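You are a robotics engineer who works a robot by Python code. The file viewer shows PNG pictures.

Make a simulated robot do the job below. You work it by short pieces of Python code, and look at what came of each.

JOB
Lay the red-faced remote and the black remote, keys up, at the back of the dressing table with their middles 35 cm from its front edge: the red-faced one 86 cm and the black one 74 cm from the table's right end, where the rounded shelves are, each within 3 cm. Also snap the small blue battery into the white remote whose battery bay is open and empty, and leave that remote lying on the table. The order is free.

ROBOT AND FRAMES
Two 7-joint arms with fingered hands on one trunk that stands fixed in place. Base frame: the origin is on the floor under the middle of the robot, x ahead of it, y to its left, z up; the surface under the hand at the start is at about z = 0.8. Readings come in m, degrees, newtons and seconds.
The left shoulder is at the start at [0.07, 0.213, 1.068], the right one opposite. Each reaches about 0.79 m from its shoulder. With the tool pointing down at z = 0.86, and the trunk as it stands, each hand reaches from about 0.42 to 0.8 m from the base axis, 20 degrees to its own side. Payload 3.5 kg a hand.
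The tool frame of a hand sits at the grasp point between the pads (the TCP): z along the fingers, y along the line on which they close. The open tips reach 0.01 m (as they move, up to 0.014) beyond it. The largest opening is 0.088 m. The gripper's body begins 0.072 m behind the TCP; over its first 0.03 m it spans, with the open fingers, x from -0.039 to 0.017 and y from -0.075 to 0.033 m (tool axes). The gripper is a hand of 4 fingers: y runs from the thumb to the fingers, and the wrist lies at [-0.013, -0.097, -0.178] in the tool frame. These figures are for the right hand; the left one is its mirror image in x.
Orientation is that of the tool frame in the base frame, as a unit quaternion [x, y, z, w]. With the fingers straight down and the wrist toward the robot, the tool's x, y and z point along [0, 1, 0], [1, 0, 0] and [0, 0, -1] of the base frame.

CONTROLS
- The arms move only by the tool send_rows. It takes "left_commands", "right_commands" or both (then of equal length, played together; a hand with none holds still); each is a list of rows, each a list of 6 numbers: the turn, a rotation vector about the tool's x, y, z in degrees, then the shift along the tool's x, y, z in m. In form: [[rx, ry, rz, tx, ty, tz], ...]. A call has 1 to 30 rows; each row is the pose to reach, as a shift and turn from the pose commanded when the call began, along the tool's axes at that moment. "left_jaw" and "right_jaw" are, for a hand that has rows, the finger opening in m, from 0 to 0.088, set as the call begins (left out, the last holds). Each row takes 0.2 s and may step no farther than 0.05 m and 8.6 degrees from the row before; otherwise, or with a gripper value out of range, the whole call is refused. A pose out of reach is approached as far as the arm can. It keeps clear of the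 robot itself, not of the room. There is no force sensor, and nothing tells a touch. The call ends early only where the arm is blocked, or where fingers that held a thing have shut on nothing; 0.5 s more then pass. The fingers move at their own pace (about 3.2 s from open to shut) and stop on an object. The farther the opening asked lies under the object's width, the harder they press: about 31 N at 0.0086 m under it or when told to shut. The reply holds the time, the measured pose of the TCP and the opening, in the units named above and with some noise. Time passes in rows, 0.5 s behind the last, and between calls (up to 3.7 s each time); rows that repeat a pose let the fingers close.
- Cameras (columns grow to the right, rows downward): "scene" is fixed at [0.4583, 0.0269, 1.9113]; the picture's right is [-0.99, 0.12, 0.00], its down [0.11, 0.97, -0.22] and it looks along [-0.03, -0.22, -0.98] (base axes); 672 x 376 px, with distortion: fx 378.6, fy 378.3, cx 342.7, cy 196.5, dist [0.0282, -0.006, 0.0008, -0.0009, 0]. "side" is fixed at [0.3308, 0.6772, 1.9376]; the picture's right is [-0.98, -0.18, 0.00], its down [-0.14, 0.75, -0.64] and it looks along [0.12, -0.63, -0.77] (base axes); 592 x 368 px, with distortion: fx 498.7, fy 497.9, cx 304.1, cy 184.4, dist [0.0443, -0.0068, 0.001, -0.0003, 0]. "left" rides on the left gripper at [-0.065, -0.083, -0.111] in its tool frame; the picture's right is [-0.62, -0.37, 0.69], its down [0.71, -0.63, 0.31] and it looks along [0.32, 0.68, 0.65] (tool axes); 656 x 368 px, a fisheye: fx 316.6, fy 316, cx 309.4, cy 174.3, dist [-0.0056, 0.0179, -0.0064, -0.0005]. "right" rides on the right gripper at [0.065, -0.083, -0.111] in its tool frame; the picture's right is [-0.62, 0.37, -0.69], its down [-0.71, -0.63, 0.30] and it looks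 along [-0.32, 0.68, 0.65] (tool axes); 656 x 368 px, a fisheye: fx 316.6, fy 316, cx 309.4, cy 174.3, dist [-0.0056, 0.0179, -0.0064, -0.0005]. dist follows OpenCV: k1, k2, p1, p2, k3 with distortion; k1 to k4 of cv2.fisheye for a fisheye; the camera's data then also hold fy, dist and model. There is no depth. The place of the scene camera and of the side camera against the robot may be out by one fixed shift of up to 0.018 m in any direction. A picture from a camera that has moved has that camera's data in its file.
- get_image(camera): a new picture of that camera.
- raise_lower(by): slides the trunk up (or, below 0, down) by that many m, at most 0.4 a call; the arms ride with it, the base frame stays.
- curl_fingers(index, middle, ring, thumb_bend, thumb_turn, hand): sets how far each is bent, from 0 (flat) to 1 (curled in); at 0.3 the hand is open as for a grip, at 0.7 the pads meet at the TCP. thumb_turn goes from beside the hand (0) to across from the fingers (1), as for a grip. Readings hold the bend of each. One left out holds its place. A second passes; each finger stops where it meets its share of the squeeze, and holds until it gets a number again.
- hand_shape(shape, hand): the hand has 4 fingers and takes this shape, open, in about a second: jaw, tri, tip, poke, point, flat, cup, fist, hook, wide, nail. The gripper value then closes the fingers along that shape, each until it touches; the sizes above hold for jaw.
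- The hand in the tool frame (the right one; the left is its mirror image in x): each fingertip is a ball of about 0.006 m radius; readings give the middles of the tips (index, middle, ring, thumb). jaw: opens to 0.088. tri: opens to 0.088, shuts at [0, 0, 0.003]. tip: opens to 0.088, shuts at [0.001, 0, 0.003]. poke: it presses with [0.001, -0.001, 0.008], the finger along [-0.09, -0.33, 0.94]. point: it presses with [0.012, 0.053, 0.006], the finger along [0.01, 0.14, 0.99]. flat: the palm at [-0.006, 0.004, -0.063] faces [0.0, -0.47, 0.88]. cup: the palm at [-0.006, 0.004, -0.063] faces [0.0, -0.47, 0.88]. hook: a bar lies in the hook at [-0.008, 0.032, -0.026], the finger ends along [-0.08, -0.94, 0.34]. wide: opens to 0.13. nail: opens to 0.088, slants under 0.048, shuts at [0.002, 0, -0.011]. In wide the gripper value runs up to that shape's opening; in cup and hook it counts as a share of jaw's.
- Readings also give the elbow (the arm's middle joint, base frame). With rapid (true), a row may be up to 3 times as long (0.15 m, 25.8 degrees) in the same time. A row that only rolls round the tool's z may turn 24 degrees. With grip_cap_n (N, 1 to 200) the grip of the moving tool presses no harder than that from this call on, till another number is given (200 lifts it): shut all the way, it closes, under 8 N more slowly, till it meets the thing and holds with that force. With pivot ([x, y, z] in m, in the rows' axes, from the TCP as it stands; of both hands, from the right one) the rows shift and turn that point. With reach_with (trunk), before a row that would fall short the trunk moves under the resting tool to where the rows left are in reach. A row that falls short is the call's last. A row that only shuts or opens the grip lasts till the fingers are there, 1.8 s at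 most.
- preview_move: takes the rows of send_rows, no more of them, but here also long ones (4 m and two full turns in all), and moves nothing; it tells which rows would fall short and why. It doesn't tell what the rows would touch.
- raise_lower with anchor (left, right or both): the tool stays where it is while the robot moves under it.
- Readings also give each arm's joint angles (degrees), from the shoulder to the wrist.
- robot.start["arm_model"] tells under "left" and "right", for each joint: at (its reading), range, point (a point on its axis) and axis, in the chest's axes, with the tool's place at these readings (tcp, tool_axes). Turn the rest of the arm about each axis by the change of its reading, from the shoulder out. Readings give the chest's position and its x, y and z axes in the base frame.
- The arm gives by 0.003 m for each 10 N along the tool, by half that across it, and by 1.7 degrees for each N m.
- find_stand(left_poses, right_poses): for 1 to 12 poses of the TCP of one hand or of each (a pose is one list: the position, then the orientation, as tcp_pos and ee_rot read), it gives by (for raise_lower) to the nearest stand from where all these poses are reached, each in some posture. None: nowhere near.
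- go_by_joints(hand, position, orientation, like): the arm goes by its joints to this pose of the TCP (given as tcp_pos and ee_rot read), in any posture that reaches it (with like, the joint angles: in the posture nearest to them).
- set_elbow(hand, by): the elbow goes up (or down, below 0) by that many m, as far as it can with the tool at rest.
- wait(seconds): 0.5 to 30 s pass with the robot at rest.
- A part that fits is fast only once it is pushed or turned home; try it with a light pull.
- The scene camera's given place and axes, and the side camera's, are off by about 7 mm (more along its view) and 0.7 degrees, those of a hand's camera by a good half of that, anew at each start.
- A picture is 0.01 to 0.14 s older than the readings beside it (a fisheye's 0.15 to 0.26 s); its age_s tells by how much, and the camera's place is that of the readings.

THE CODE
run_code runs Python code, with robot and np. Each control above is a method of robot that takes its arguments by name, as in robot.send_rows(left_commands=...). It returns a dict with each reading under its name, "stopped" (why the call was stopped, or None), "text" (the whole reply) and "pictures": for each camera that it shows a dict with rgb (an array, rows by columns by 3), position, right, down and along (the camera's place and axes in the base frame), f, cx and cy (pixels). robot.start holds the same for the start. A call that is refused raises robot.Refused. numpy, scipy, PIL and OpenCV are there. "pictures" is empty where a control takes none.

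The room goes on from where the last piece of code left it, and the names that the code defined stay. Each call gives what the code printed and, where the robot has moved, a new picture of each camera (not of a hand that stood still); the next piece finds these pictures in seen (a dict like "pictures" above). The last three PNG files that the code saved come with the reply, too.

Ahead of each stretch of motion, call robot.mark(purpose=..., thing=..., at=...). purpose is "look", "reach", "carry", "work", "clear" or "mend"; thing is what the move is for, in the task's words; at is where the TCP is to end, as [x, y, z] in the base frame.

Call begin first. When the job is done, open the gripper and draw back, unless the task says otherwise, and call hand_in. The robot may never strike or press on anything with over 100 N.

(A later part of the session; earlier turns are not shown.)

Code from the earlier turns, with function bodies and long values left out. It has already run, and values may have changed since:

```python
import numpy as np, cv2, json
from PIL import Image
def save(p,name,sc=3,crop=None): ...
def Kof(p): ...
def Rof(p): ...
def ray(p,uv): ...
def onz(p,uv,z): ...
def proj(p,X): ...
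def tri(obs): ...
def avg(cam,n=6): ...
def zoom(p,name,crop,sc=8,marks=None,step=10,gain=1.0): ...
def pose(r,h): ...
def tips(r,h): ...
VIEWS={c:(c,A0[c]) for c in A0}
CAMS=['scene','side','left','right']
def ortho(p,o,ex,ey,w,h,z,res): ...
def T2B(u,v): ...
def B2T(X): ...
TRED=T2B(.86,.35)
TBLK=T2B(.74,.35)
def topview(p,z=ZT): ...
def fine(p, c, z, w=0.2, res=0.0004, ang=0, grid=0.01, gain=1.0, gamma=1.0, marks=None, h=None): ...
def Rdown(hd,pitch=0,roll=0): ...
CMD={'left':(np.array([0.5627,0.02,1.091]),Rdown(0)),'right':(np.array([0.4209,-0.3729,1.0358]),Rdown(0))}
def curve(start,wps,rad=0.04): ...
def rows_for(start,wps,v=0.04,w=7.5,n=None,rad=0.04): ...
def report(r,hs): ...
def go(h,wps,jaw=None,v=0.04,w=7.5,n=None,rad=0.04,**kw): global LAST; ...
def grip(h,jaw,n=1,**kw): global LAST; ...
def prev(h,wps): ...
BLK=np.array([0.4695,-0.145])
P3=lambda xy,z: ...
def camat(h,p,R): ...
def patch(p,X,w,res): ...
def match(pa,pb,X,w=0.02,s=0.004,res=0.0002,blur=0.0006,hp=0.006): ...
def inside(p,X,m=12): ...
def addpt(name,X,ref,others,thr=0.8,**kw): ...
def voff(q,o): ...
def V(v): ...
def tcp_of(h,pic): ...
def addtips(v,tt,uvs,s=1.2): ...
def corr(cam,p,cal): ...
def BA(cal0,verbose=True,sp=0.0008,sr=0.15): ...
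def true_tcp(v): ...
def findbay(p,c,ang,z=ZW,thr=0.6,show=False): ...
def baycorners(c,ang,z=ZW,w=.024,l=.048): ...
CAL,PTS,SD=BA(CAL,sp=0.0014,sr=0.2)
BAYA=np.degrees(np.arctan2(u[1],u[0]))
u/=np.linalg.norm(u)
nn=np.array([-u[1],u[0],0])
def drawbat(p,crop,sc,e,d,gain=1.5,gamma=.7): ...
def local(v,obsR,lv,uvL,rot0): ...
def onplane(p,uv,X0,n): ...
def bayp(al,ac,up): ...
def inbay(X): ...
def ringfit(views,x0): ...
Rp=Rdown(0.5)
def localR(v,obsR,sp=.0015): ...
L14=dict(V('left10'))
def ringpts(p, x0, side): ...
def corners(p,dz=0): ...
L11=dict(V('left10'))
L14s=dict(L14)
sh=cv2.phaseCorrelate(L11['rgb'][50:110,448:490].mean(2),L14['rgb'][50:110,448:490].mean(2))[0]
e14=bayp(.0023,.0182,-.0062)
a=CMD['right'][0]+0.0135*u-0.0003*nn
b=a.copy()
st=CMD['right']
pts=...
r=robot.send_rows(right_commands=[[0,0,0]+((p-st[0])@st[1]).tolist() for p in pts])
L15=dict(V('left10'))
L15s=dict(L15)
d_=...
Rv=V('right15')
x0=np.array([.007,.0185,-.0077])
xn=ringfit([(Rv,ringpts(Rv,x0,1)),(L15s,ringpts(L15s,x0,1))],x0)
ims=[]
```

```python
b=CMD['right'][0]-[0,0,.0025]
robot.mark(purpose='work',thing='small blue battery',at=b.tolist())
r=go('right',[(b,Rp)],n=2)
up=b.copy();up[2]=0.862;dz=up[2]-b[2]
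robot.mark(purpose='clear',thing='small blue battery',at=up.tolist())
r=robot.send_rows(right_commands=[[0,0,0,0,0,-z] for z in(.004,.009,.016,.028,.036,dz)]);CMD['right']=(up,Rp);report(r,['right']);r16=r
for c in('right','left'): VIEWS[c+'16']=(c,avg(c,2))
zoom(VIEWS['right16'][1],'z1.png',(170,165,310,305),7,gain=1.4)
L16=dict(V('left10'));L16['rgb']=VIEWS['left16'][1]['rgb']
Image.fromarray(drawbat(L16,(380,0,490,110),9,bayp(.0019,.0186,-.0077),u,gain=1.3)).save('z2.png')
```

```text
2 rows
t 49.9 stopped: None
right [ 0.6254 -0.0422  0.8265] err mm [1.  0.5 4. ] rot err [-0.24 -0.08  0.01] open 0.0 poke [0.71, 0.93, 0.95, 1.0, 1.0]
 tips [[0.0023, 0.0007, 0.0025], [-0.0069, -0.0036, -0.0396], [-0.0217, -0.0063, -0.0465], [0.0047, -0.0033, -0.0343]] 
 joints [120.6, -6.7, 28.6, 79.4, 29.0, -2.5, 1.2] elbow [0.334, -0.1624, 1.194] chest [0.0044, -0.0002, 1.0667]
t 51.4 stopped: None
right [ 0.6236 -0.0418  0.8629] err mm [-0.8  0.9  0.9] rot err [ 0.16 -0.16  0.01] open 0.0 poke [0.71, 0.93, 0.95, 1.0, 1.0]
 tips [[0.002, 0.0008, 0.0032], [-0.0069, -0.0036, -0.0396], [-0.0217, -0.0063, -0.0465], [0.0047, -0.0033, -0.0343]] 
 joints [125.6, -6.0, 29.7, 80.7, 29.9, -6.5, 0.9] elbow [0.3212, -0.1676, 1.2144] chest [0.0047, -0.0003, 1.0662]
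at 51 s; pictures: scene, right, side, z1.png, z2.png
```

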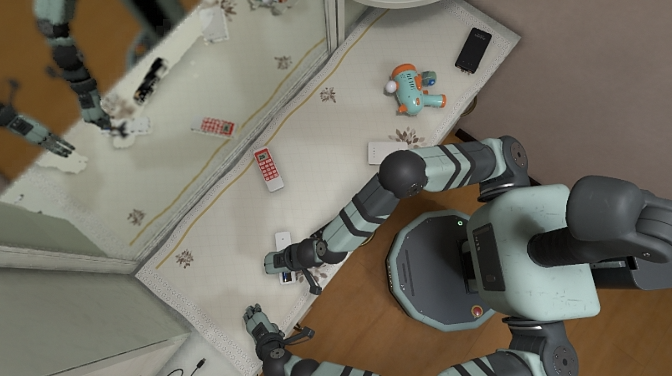

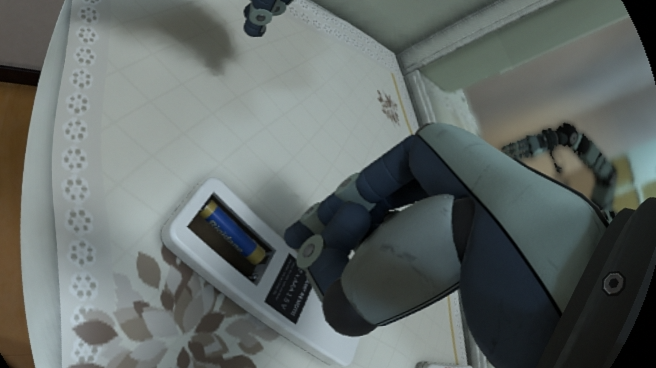

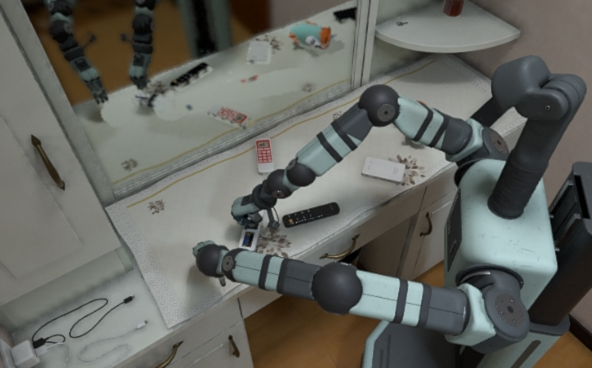

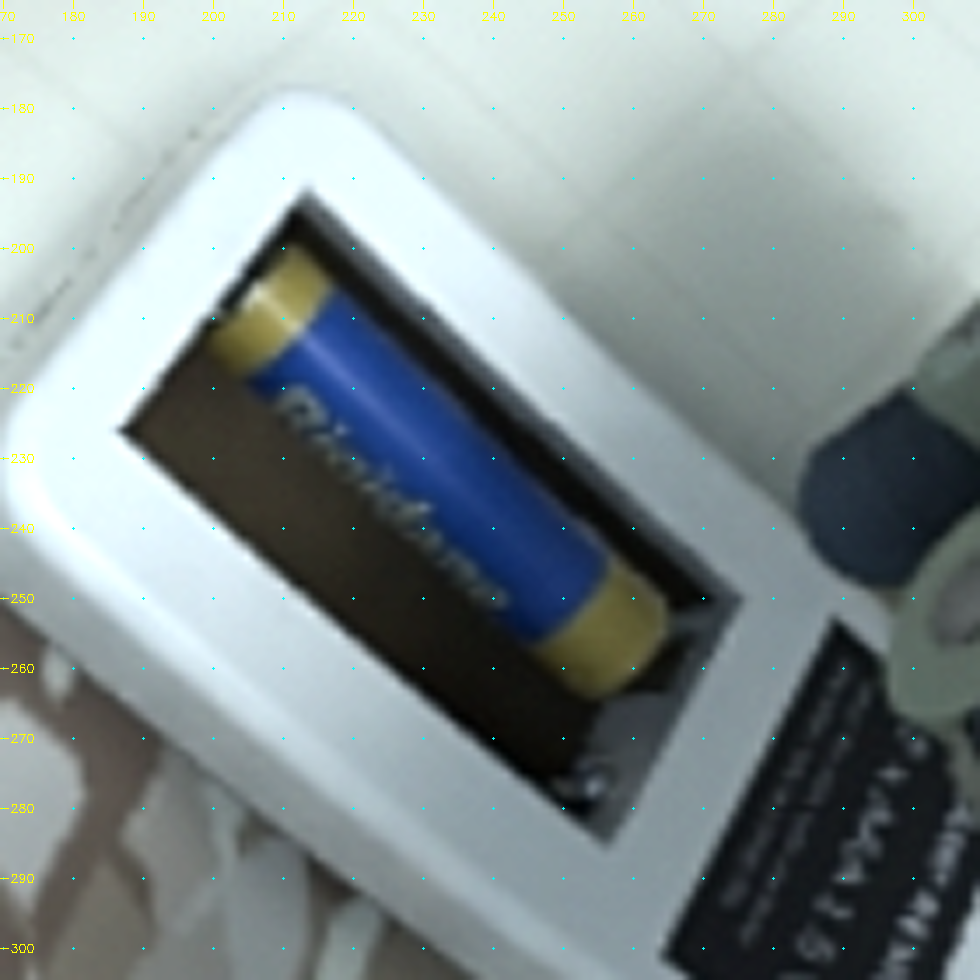

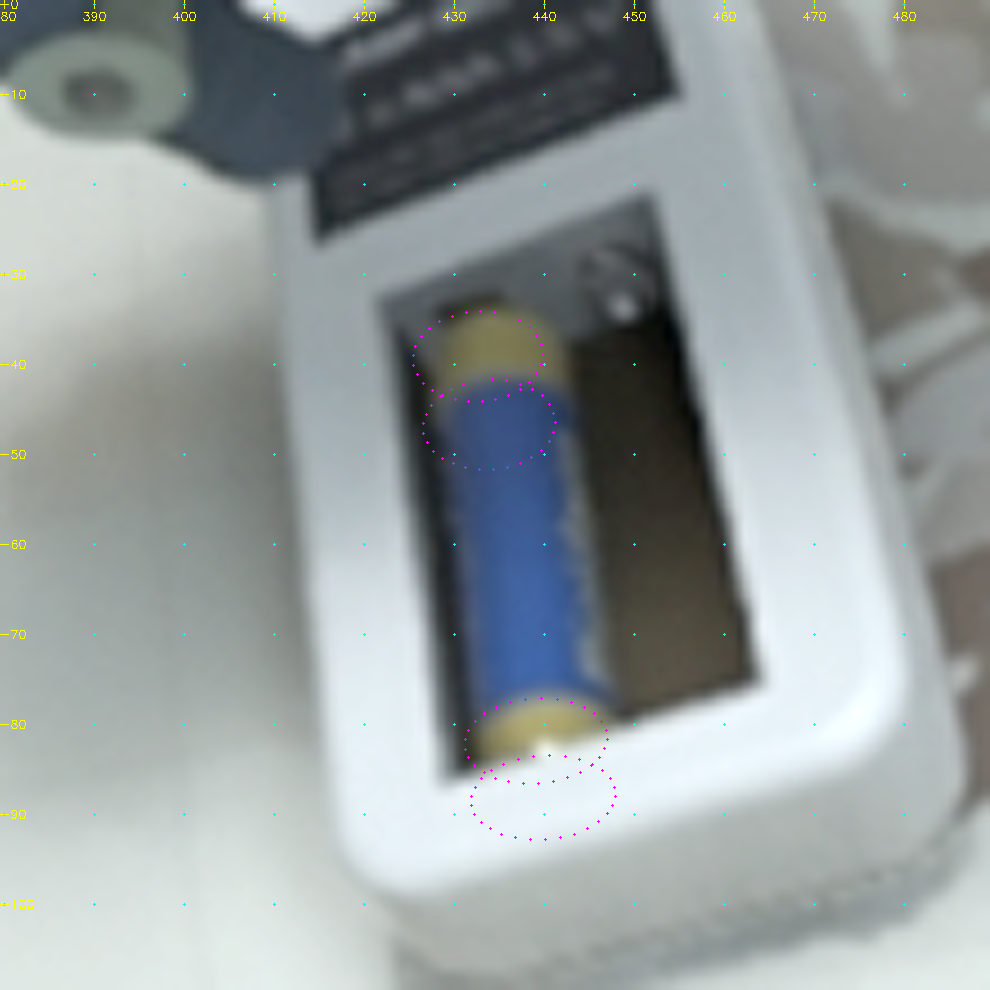

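```python
localR('right16',dict(bay4_7=(213.3,191),bay3_7=(186.2,226),bay2_7=(256.4,285.6),lab3_7=(263.8,301.3)),sp=.003)
L16s=dict(L16);d_=np.mean([np.array(a)-proj(L16,PTS[k]) for k,a in dict(bay4_7=(428.5,86.9),bay3_7=(464.6,75.6),bay2_7=(452.4,20.3)).items()],0);print(d_);L16s['cx']+=d_[0];L16s['cy']+=d_[1]
Rv=V('right16')
for al,side in[(.0069,1),(.0379,-1)]:
    x0=np.array([al,.0185,-.0077]);ringfit([(Rv,ringpts(Rv,x0,side)),(L16s,ringpts(L16s,x0,side))],x0)
print('floor',inbay(onplane(L16s,(444.5,37),PTS['bay2_7'],u)),'plate top',inbay(onplane(L16s,(431.5,32.6),PTS['bay2_7'],u)))
Image.fromarray(np.hstack([fine(V(c),BLK,0.8225,ang=-61) for c in('scene4','right','right4')])).save('z1.png')
sc=corr('scene',avg('scene',3),CAL)
Image.fromarray(np.hstack([fine(sc,TRED,0.823,ang=18),fine(corr('side',seen['side'],CAL),TRED,0.823,ang=18),fine(corr('side',seen['side'],CAL),BLK,0.8225,ang=-61)])).save('z2.png')
for z in(.800,.803):
    c=onz(sc,(520.7,36.8),z);f=[onz(sc,(256,375),z),onz(V('side'),(141,349),z),onz(V('side'),(239,291),z),onz(V('left'),(390,279.7),z),onz(V('left'),(600,301),z)]
    print(z,'corner',B2T(c),'end',B2T(onz(sc,(463,0),z)),'front',[B2T(x).round(4).tolist() for x in f])
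Rk=Rdown(-61)
prev('right',[(P3(BLK,.865),Rk),(P3(BLK,.818),Rk),(P3(BLK,.865),Rk),(P3(TBLK,.865),Rdown(18)),(P3(TBLK,.818),Rdown(18))]);
```

```text
[ 0.   0.3  0.6 -0.9  0.   0.9 -0.7 -0.3  0.5 -0.1 -0.8  0.8  0.3 -1.2]
[ 1.4307 -0.3145]
[ 7.  18.8 -7.9] [-0.1 -0.1 -0.1 -0.   0.   0.  -0.   0.2  0.1 -0.1  0.   0.1  0.   0.   0.1  0.1  0.  -0.3]
[37.9 18.3 -7.8] [ 0.1  0.1  0.1  0.   0.   0.  -0.  -0.1 -0.2 -0.4 -0.   0.1  0.1  0.1  0.2  0.1 -0.  -0.2]
floor [ 48.3  11.9 -12.3] plate top [48.3 18.4 -3.6]
0.8 corner [0.0002 0.0019] end [0.0001 0.2301] front [[1.3134, 0.0003], [1.4048, 0.0019], [1.1483, 0.0019], [1.1766, 0.0027], [0.8923, 0.0016]]
0.803 corner [0.0029 0.0017] end [0.0028 0.2294] front [[1.3125, 0.0002], [1.4047, 0.0003], [1.1489, 0.0003], [1.175, 0.0028], [0.8927, 0.0017]]
every row is in reach
right fingertips at the last pose, as now bent (base frame): [[0.562, -0.422, 0.815], [0.561, -0.431, 0.858], [0.562, -0.446, 0.864], [0.557, -0.42, 0.852]]
at 51 s; pictures: scene, side, z1.png, z2.png
```

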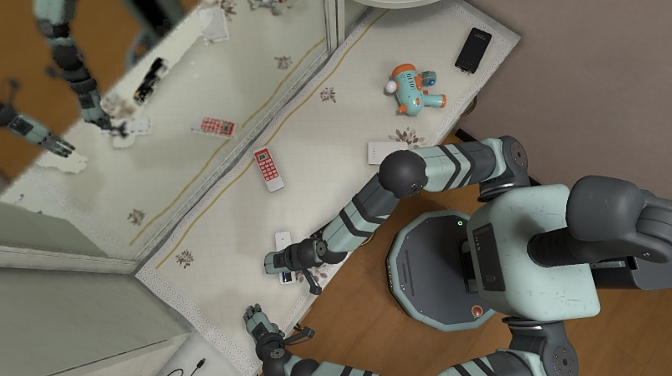

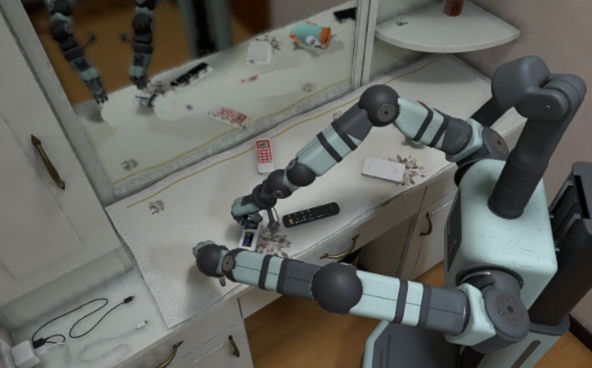

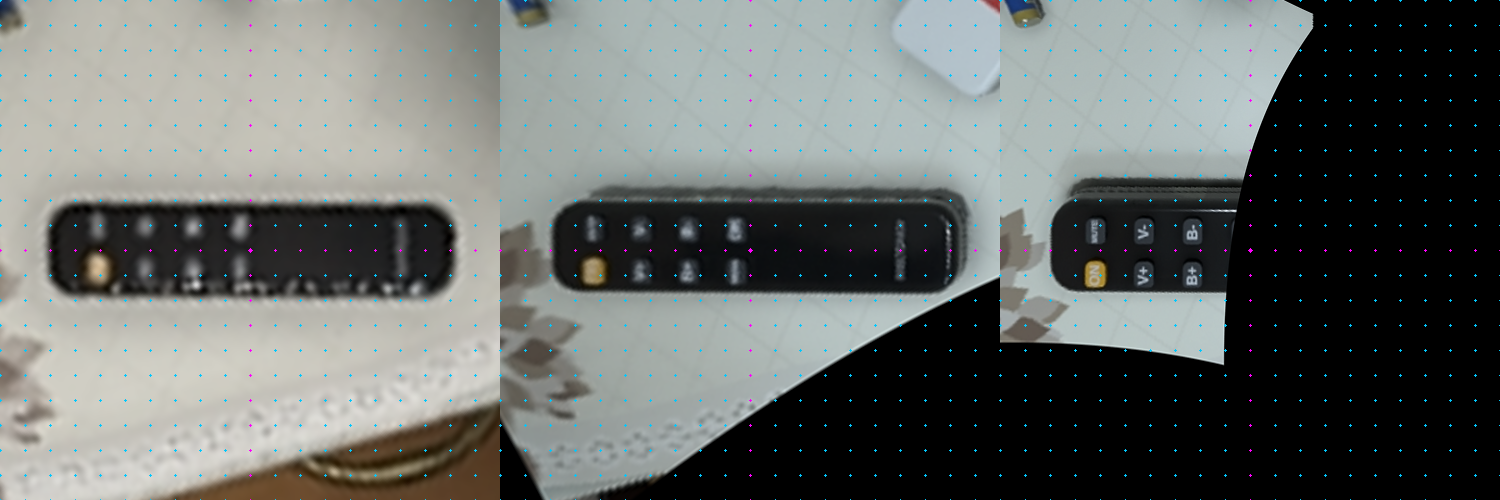

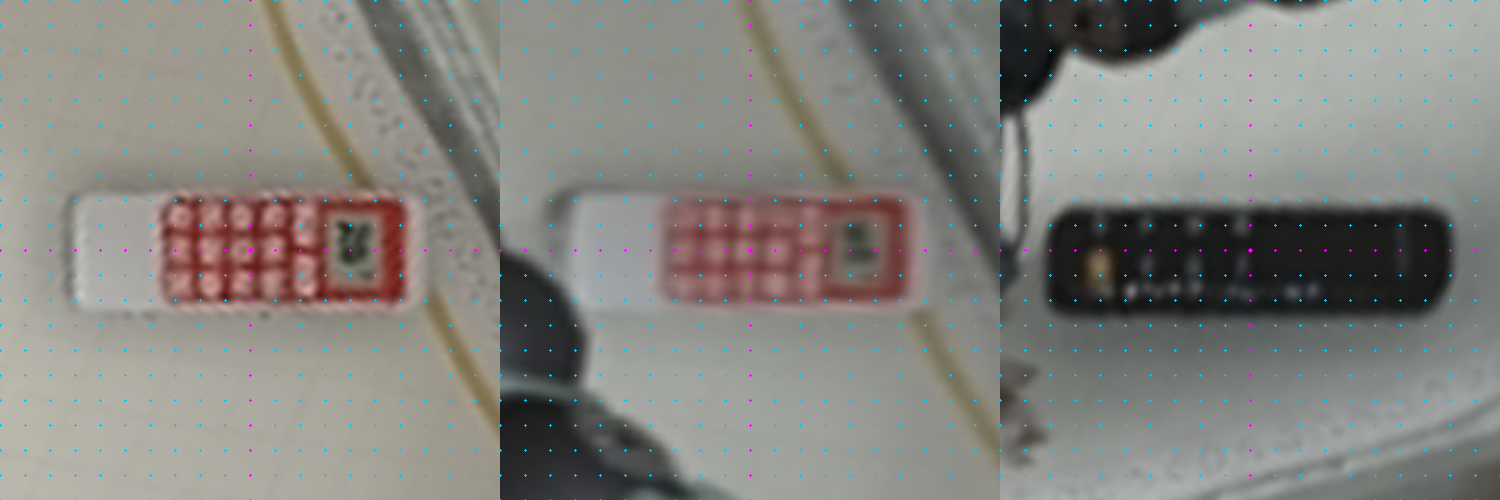

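```python
GK=BLK+0.002*Rk[:2,0]+0.001*Rk[:2,1]
robot.mark(purpose='reach',thing='black remote',at=P3(GK,.817).tolist())
r=robot.hand_shape(shape='jaw',hand='right')
r=go('right',[(P3(GK,.868),Rk),(P3(GK,.843),Rk)],jaw=0.06,v=0.035,rad=0.025);r17=r
VIEWS['right17']=('right',avg('right',2))
Image.fromarray(fine(V('right17'),BLK,0.8225,ang=-61,res=0.0003,marks=tips(r,'right'))).save('z1.png')
```

```text
11 rows
t 55.0 stopped: None
right [ 0.4705 -0.1448  0.8431] err mm [-1.2  0.1  0.1] rot err [ 0.14 -0.08  0.15] open 0.0581 jaw [0.43, 0.43, 0.43, 0.45, 0.99]
 tips [[0.0048, 0.0359, 0.0029], [-0.0092, 0.036, 0.0027], [-0.0225, 0.036, 0.0], [0.0002, -0.0367, 0.0015]] 
 joints [130.6, -5.3, 39.7, 109.1, 66.2, -13.2, 67.4] elbow [0.3058, -0.1665, 1.2442] chest [0.0036, 0.0001, 1.0675]
at 55 s; pictures: scene, right, side, z1.png
```

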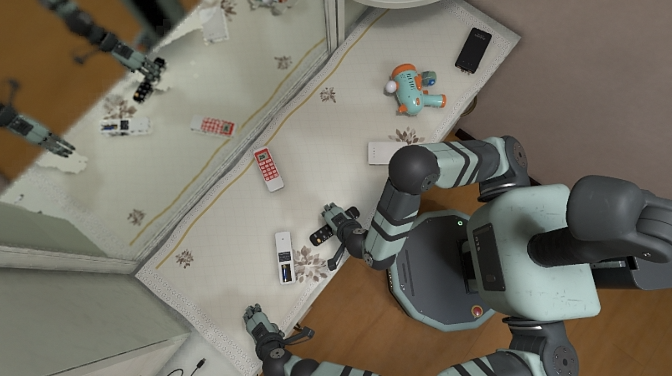

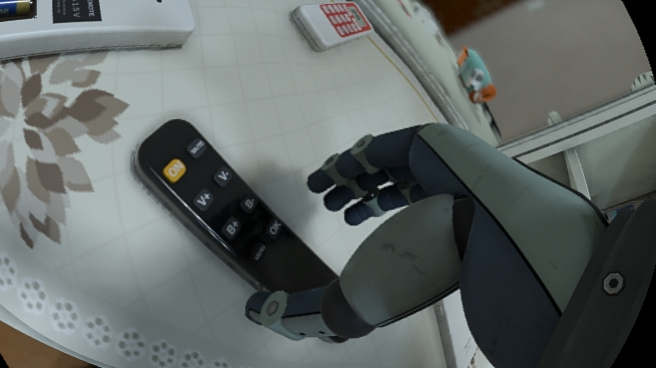

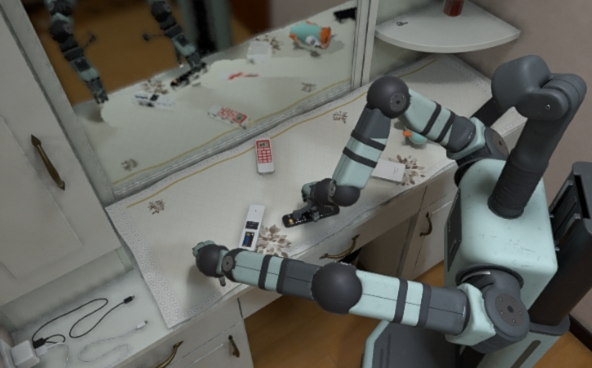

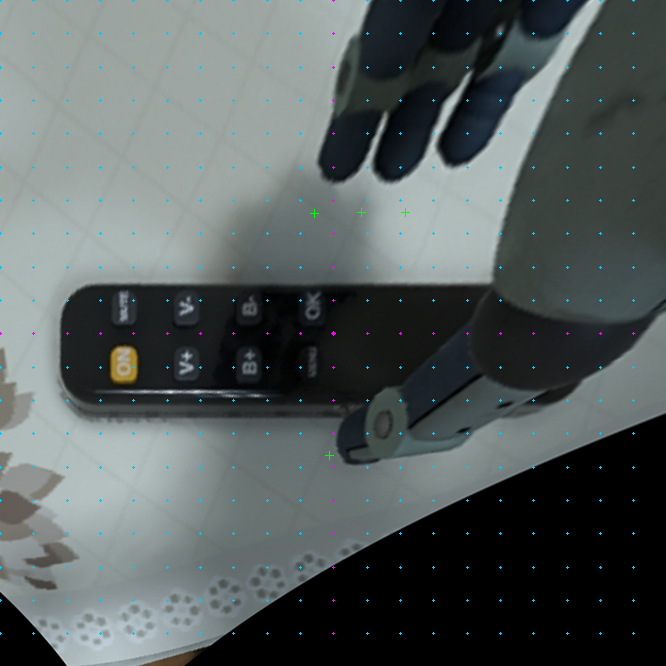

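```python
GK=GK+0.0015*Rk[:2,0]-0.0005*Rk[:2,1]
robot.mark(purpose='reach',thing='black remote',at=P3(GK,.8165).tolist())
r=go('right',[(P3(GK,.8165),Rk)],v=0.02)
r=grip('right',0.02,grip_cap_n=14);r18=r
VIEWS['right18']=('right',avg('right',1))
Image.fromarray(fine(V('right18'),BLK,0.8225,ang=-61,res=0.0003,marks=tips(r,'right'))).save('z1.png')
```

```text
3 rows
t 56.0 stopped: None
right [ 0.4712 -0.1443  0.8164] err mm [-1.6 -0.6 -0.1] rot err [ 0.03 -0.11 -0.18] open 0.0581 jaw [0.43, 0.43, 0.43, 0.45, 0.99]
 tips [[0.0048, 0.0359, 0.0029], [-0.0092, 0.036, 0.0027], [-0.0225, 0.036, 0.0], [0.0002, -0.0367, 0.0015]] 
 joints [126.5, -6.6, 38.0, 107.8, 65.1, -10.3, 69.1] elbow [0.3177, -0.1615, 1.2239] chest [0.0034, -0.0, 1.0675]
t 57.5 stopped: None
right [ 0.471  -0.1444  0.8165] err mm [-1.8 -0.7  0. ] rot err [ 0.03 -0.11 -0.18] open 0.0337 jaw [0.55, 0.55, 0.56, 0.55, 1.0]
 tips [[0.0048, 0.0235, 0.0027], [-0.0091, 0.0226, 0.0029], [-0.0231, 0.0223, 0.0], [0.0007, -0.0226, 0.002]] 
 joints [126.5, -6.6, 38.0, 107.8, 65.1, -10.3, 69.0] elbow [0.3177, -0.1615, 1.2239] chest [0.0033, -0.0, 1.0675]
at 58 s; pictures: scene, right, side, z1.png
```

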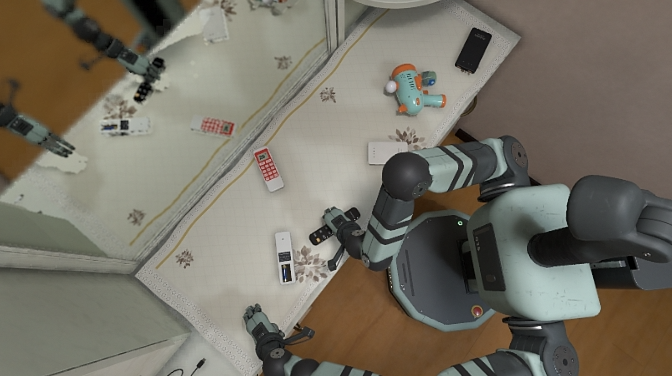

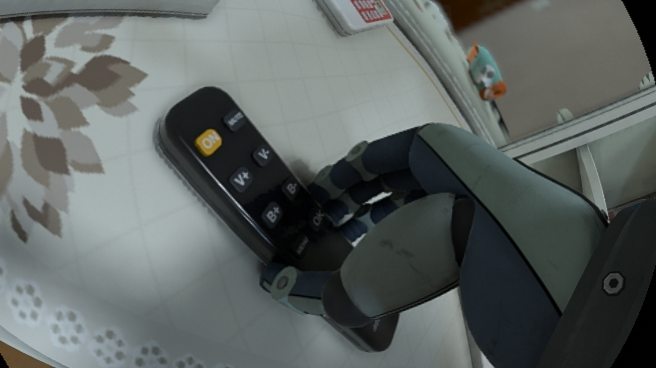

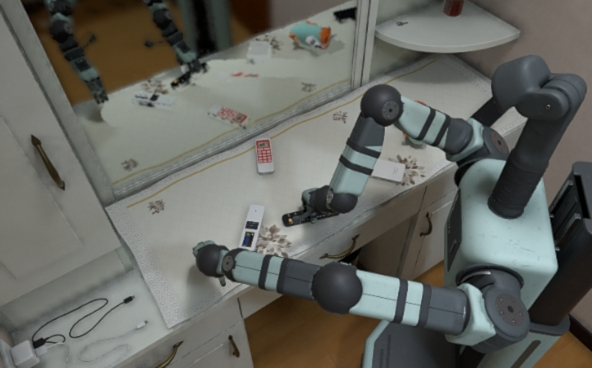

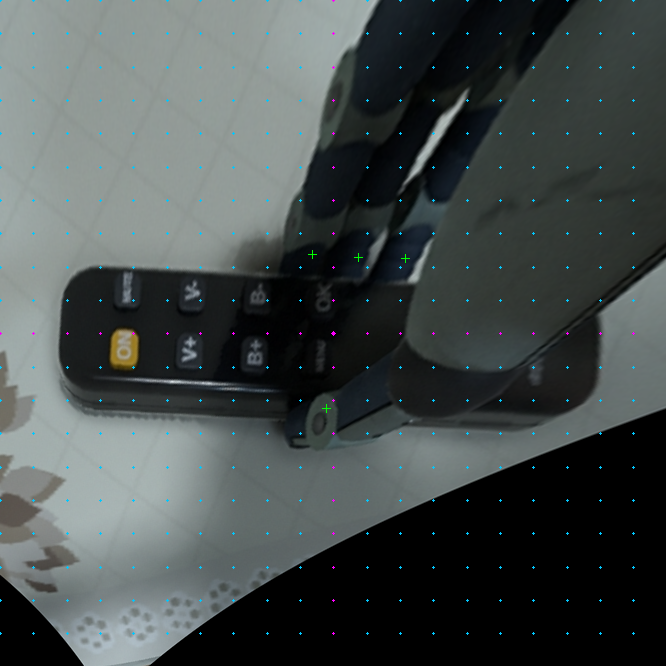

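```python
Rt2=Rdown(20);PK=T2B(.741,.351)+0.002*Rt2[:2,0]
robot.mark(purpose='carry',thing='black remote',at=P3(PK,.8168).tolist())
r=go('right',[(P3(GK,.862),Rk),(P3(PK,.862),Rt2),(P3(PK,.8168),Rt2)],v=0.028,rad=0.028)
```

```text
15 rows
t 61.7 stopped: None
right [ 0.5631 -0.4238  0.8166] err mm [-0.4 -0.6 -0.2] rot err [-0.23 -0.12  0.21] open 0.0317 jaw [0.55, 0.55, 0.55, 0.57, 1.0]
 tips [[0.0048, 0.0221, 0.0029], [-0.0091, 0.0226, 0.0029], [-0.0228, 0.0236, -0.0005], [-0.0016, -0.0234, 0.0015]] 
 joints [130.6, 48.8, 5.2, 82.6, 1.1, -19.3, -64.1] elbow [0.2372, -0.434, 1.1718] chest [0.0042, -0.001, 1.0688]
at 62 s; pictures: scene, right, side
```

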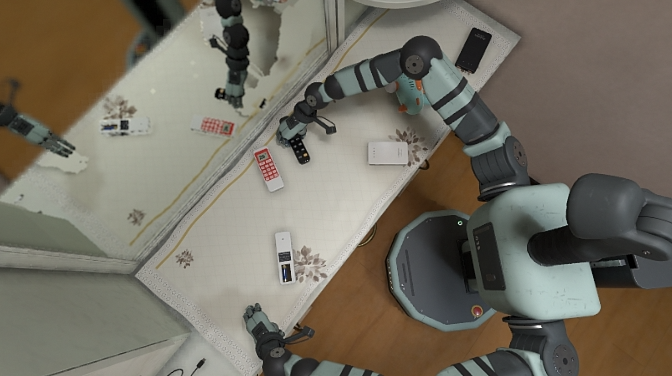

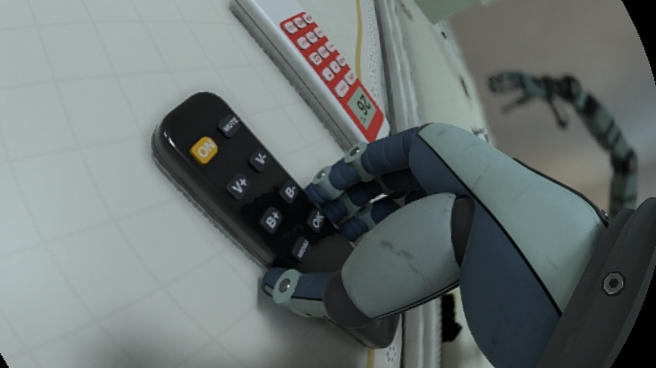

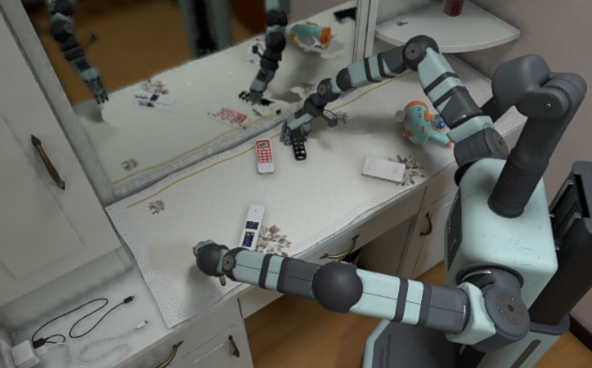

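```python
endR=(np.array([0.49,-0.36,0.96]),Rdown(10));endL=(np.array([0.62,0.12,0.97]),Rdown(-40))
robot.mark(purpose='clear',thing='black remote',at=endR[0].tolist())
r=grip('right',0.056)
rr=rows_for(CMD['right'],[(P3(PK,.885),Rt2),endR],v=0.03,rad=0.035);rl=rows_for(CMD['left'],[endL],n=len(rr))
r=robot.send_rows(right_commands=rr,left_commands=rl);CMD['right']=endR;CMD['left']=endL;report(r,['right','left'])
F={c:corr(c,avg(c,3),CAL) for c in CAMS}
a=np.hstack([fine(F[c],TRED,0.823,ang=18) for c in('scene','side','right')]);b=np.hstack([fine(F[c],TBLK,0.8225,ang=18) for c in('scene','side','right')])
Image.fromarray(np.vstack([a,b])).save('z1.png')
Image.fromarray(np.vstack([topview(V('scene1')),topview(F['scene'])])).save('z2.png')
Image.fromarray(np.hstack([fine(q,bayp(.024,.012,0),.8265,w=.06,h=.08,res=.00015,ang=BAYA,grid=.005,gamma=.7) for q in(L16,F['left'],F['scene'],F['side'])])).save('z3.png')
```

```text
t 63.2 stopped: None
right [ 0.5618 -0.4225  0.8161] err mm [-1.7  0.7 -0.7] rot err [-0.16 -0.03  0.3 ] open 0.0564 jaw [0.44, 0.45, 0.45, 0.44, 1.0]
 tips [[0.0048, 0.0339, 0.0028], [-0.0094, 0.0344, 0.0041], [-0.0239, 0.0337, 0.0], [0.0, -0.0352, 0.0024]] 
 joints [130.6, 48.9, 5.2, 82.8, 1.0, -19.2, -64.0] elbow [0.2372, -0.434, 1.1718] chest [0.0043, -0.001, 1.0688]
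t 65.9 stopped: None
right [ 0.4874 -0.3583  0.9609] err mm [-2.6  1.7  0.9] rot err [ 0.01 -0.16 -0.14] open 0.0566 jaw [0.44, 0.45, 0.45, 0.44, 1.0]
 tips [[0.0048, 0.0339, 0.0028], [-0.0094, 0.0344, 0.0041], [-0.0239, 0.0337, 0.0], [0.0, -0.0352, 0.0024]] 
 joints [170.3, 40.3, -5.3, 112.9, 17.8, -14.5, -46.5] elbow [0.1311, -0.4058, 1.2834] chest [0.0035, -0.0011, 1.0682]
left [0.6164 0.12   0.9717] err mm [-3.6  0.   1.7] rot err [0.1  0.05 0.2 ] open 0.0875 jaw [0.3, 0.3, 0.3, 0.3, 0.97]
 tips [[-0.0056, 0.0493, 0.0018], [0.0092, 0.0494, 0.0028], [0.0232, 0.0499, -0.0004], [0.0004, -0.0497, 0.0003]] 
 joints [135.1, 18.1, 29.8, 80.7, 12.5, -29.5, -48.0] elbow [0.2897, 0.2896, 1.2504] chest [0.0035, -0.0011, 1.0682]
at 66 s; pictures: scene, right, left, side, z1.png, z2.png, z3.png
```

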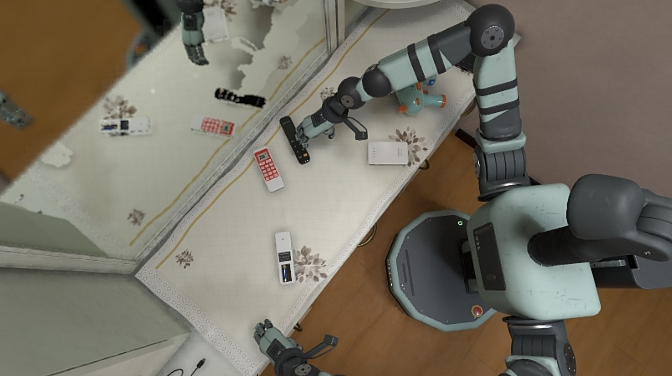

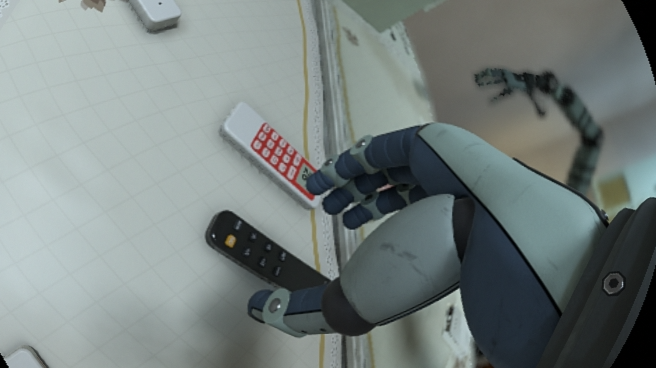

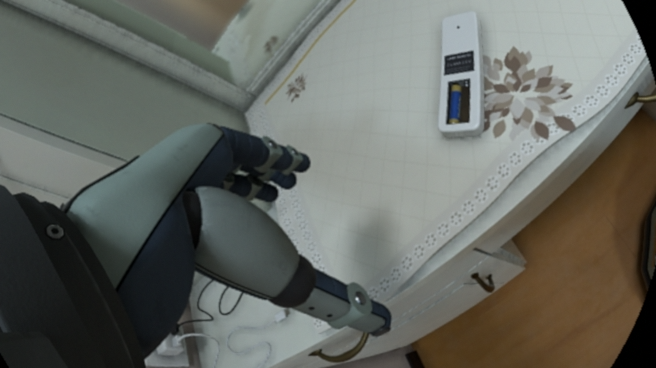

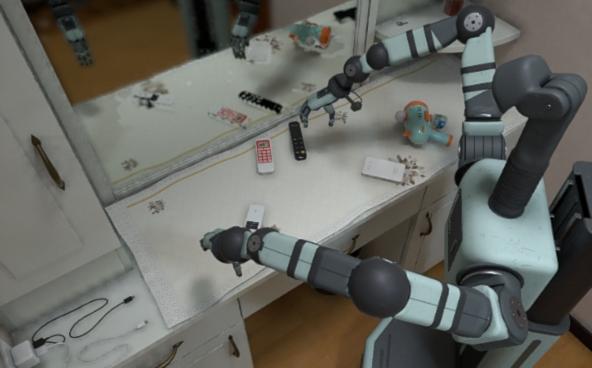

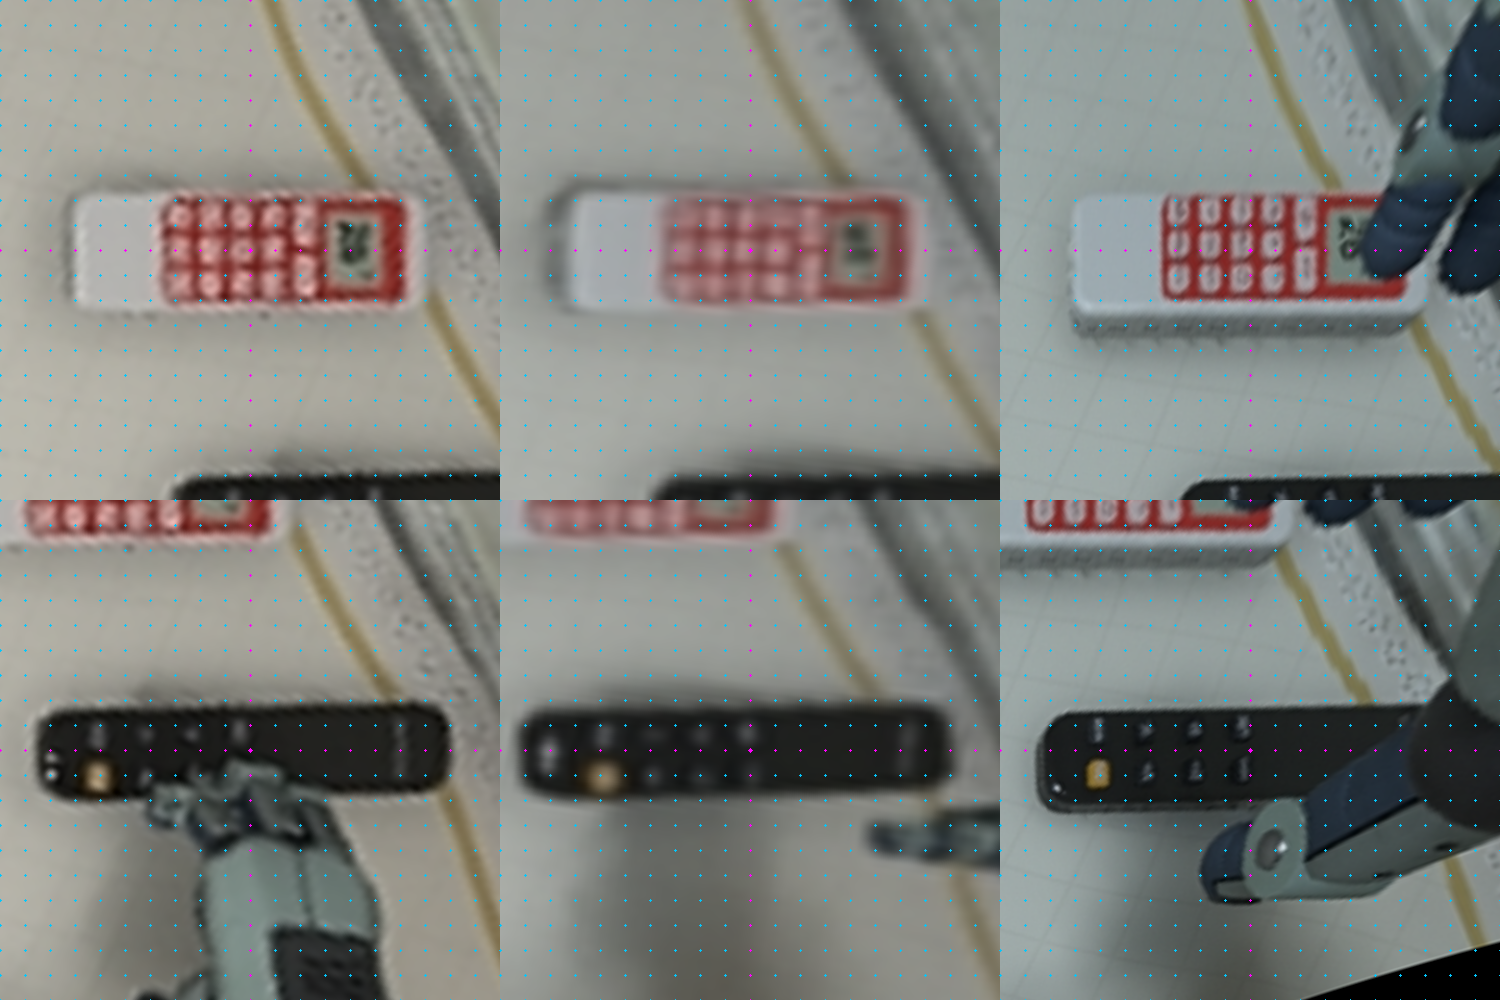

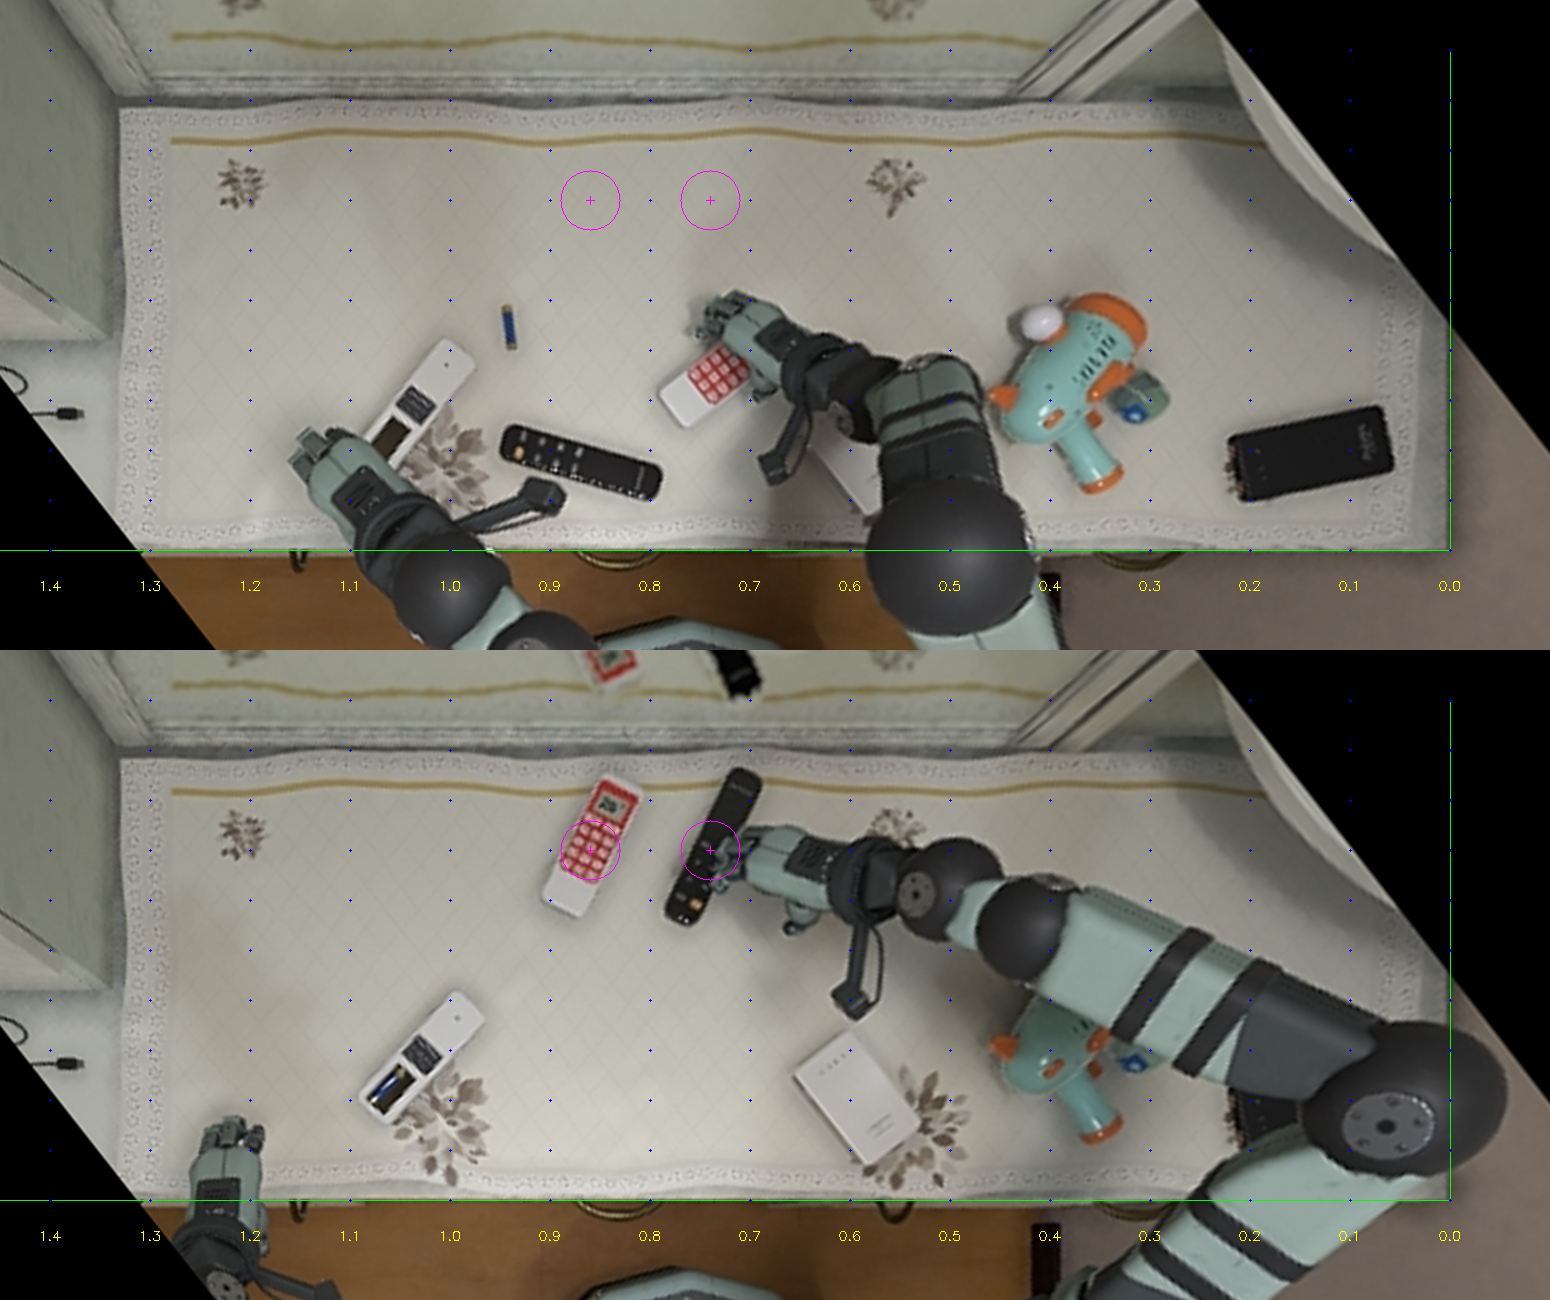

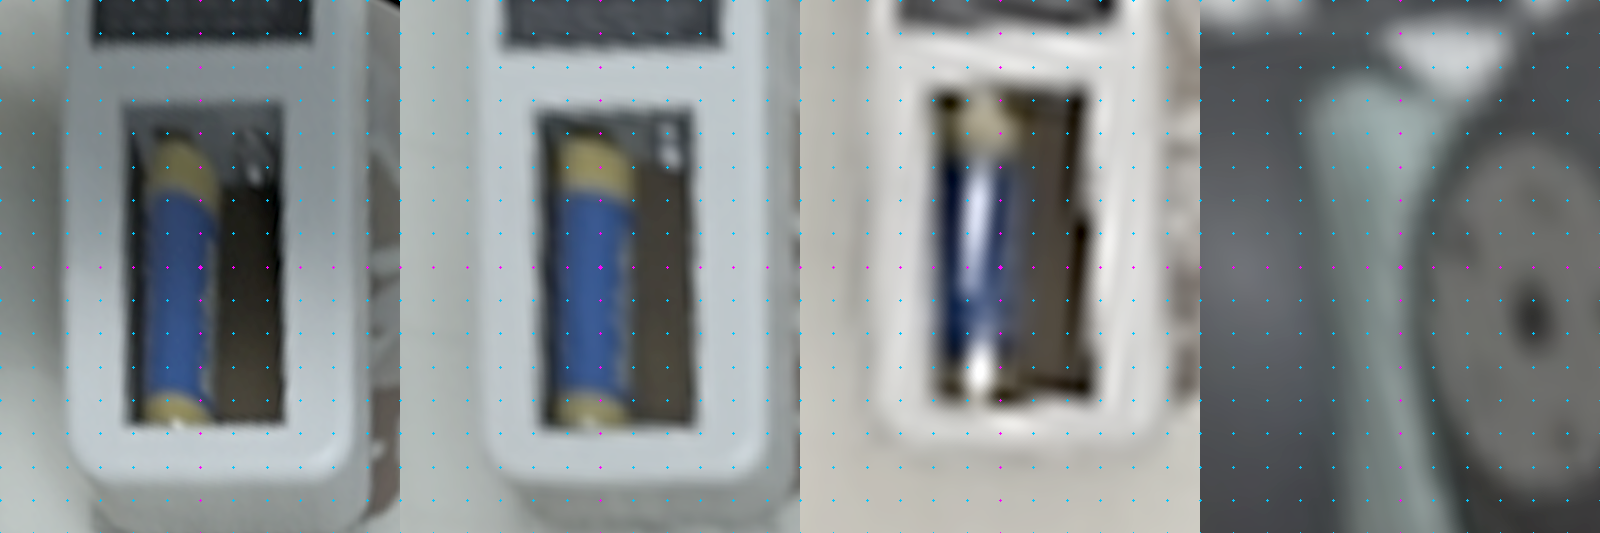

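Request:
hand_in()

```text
Handed in.
```

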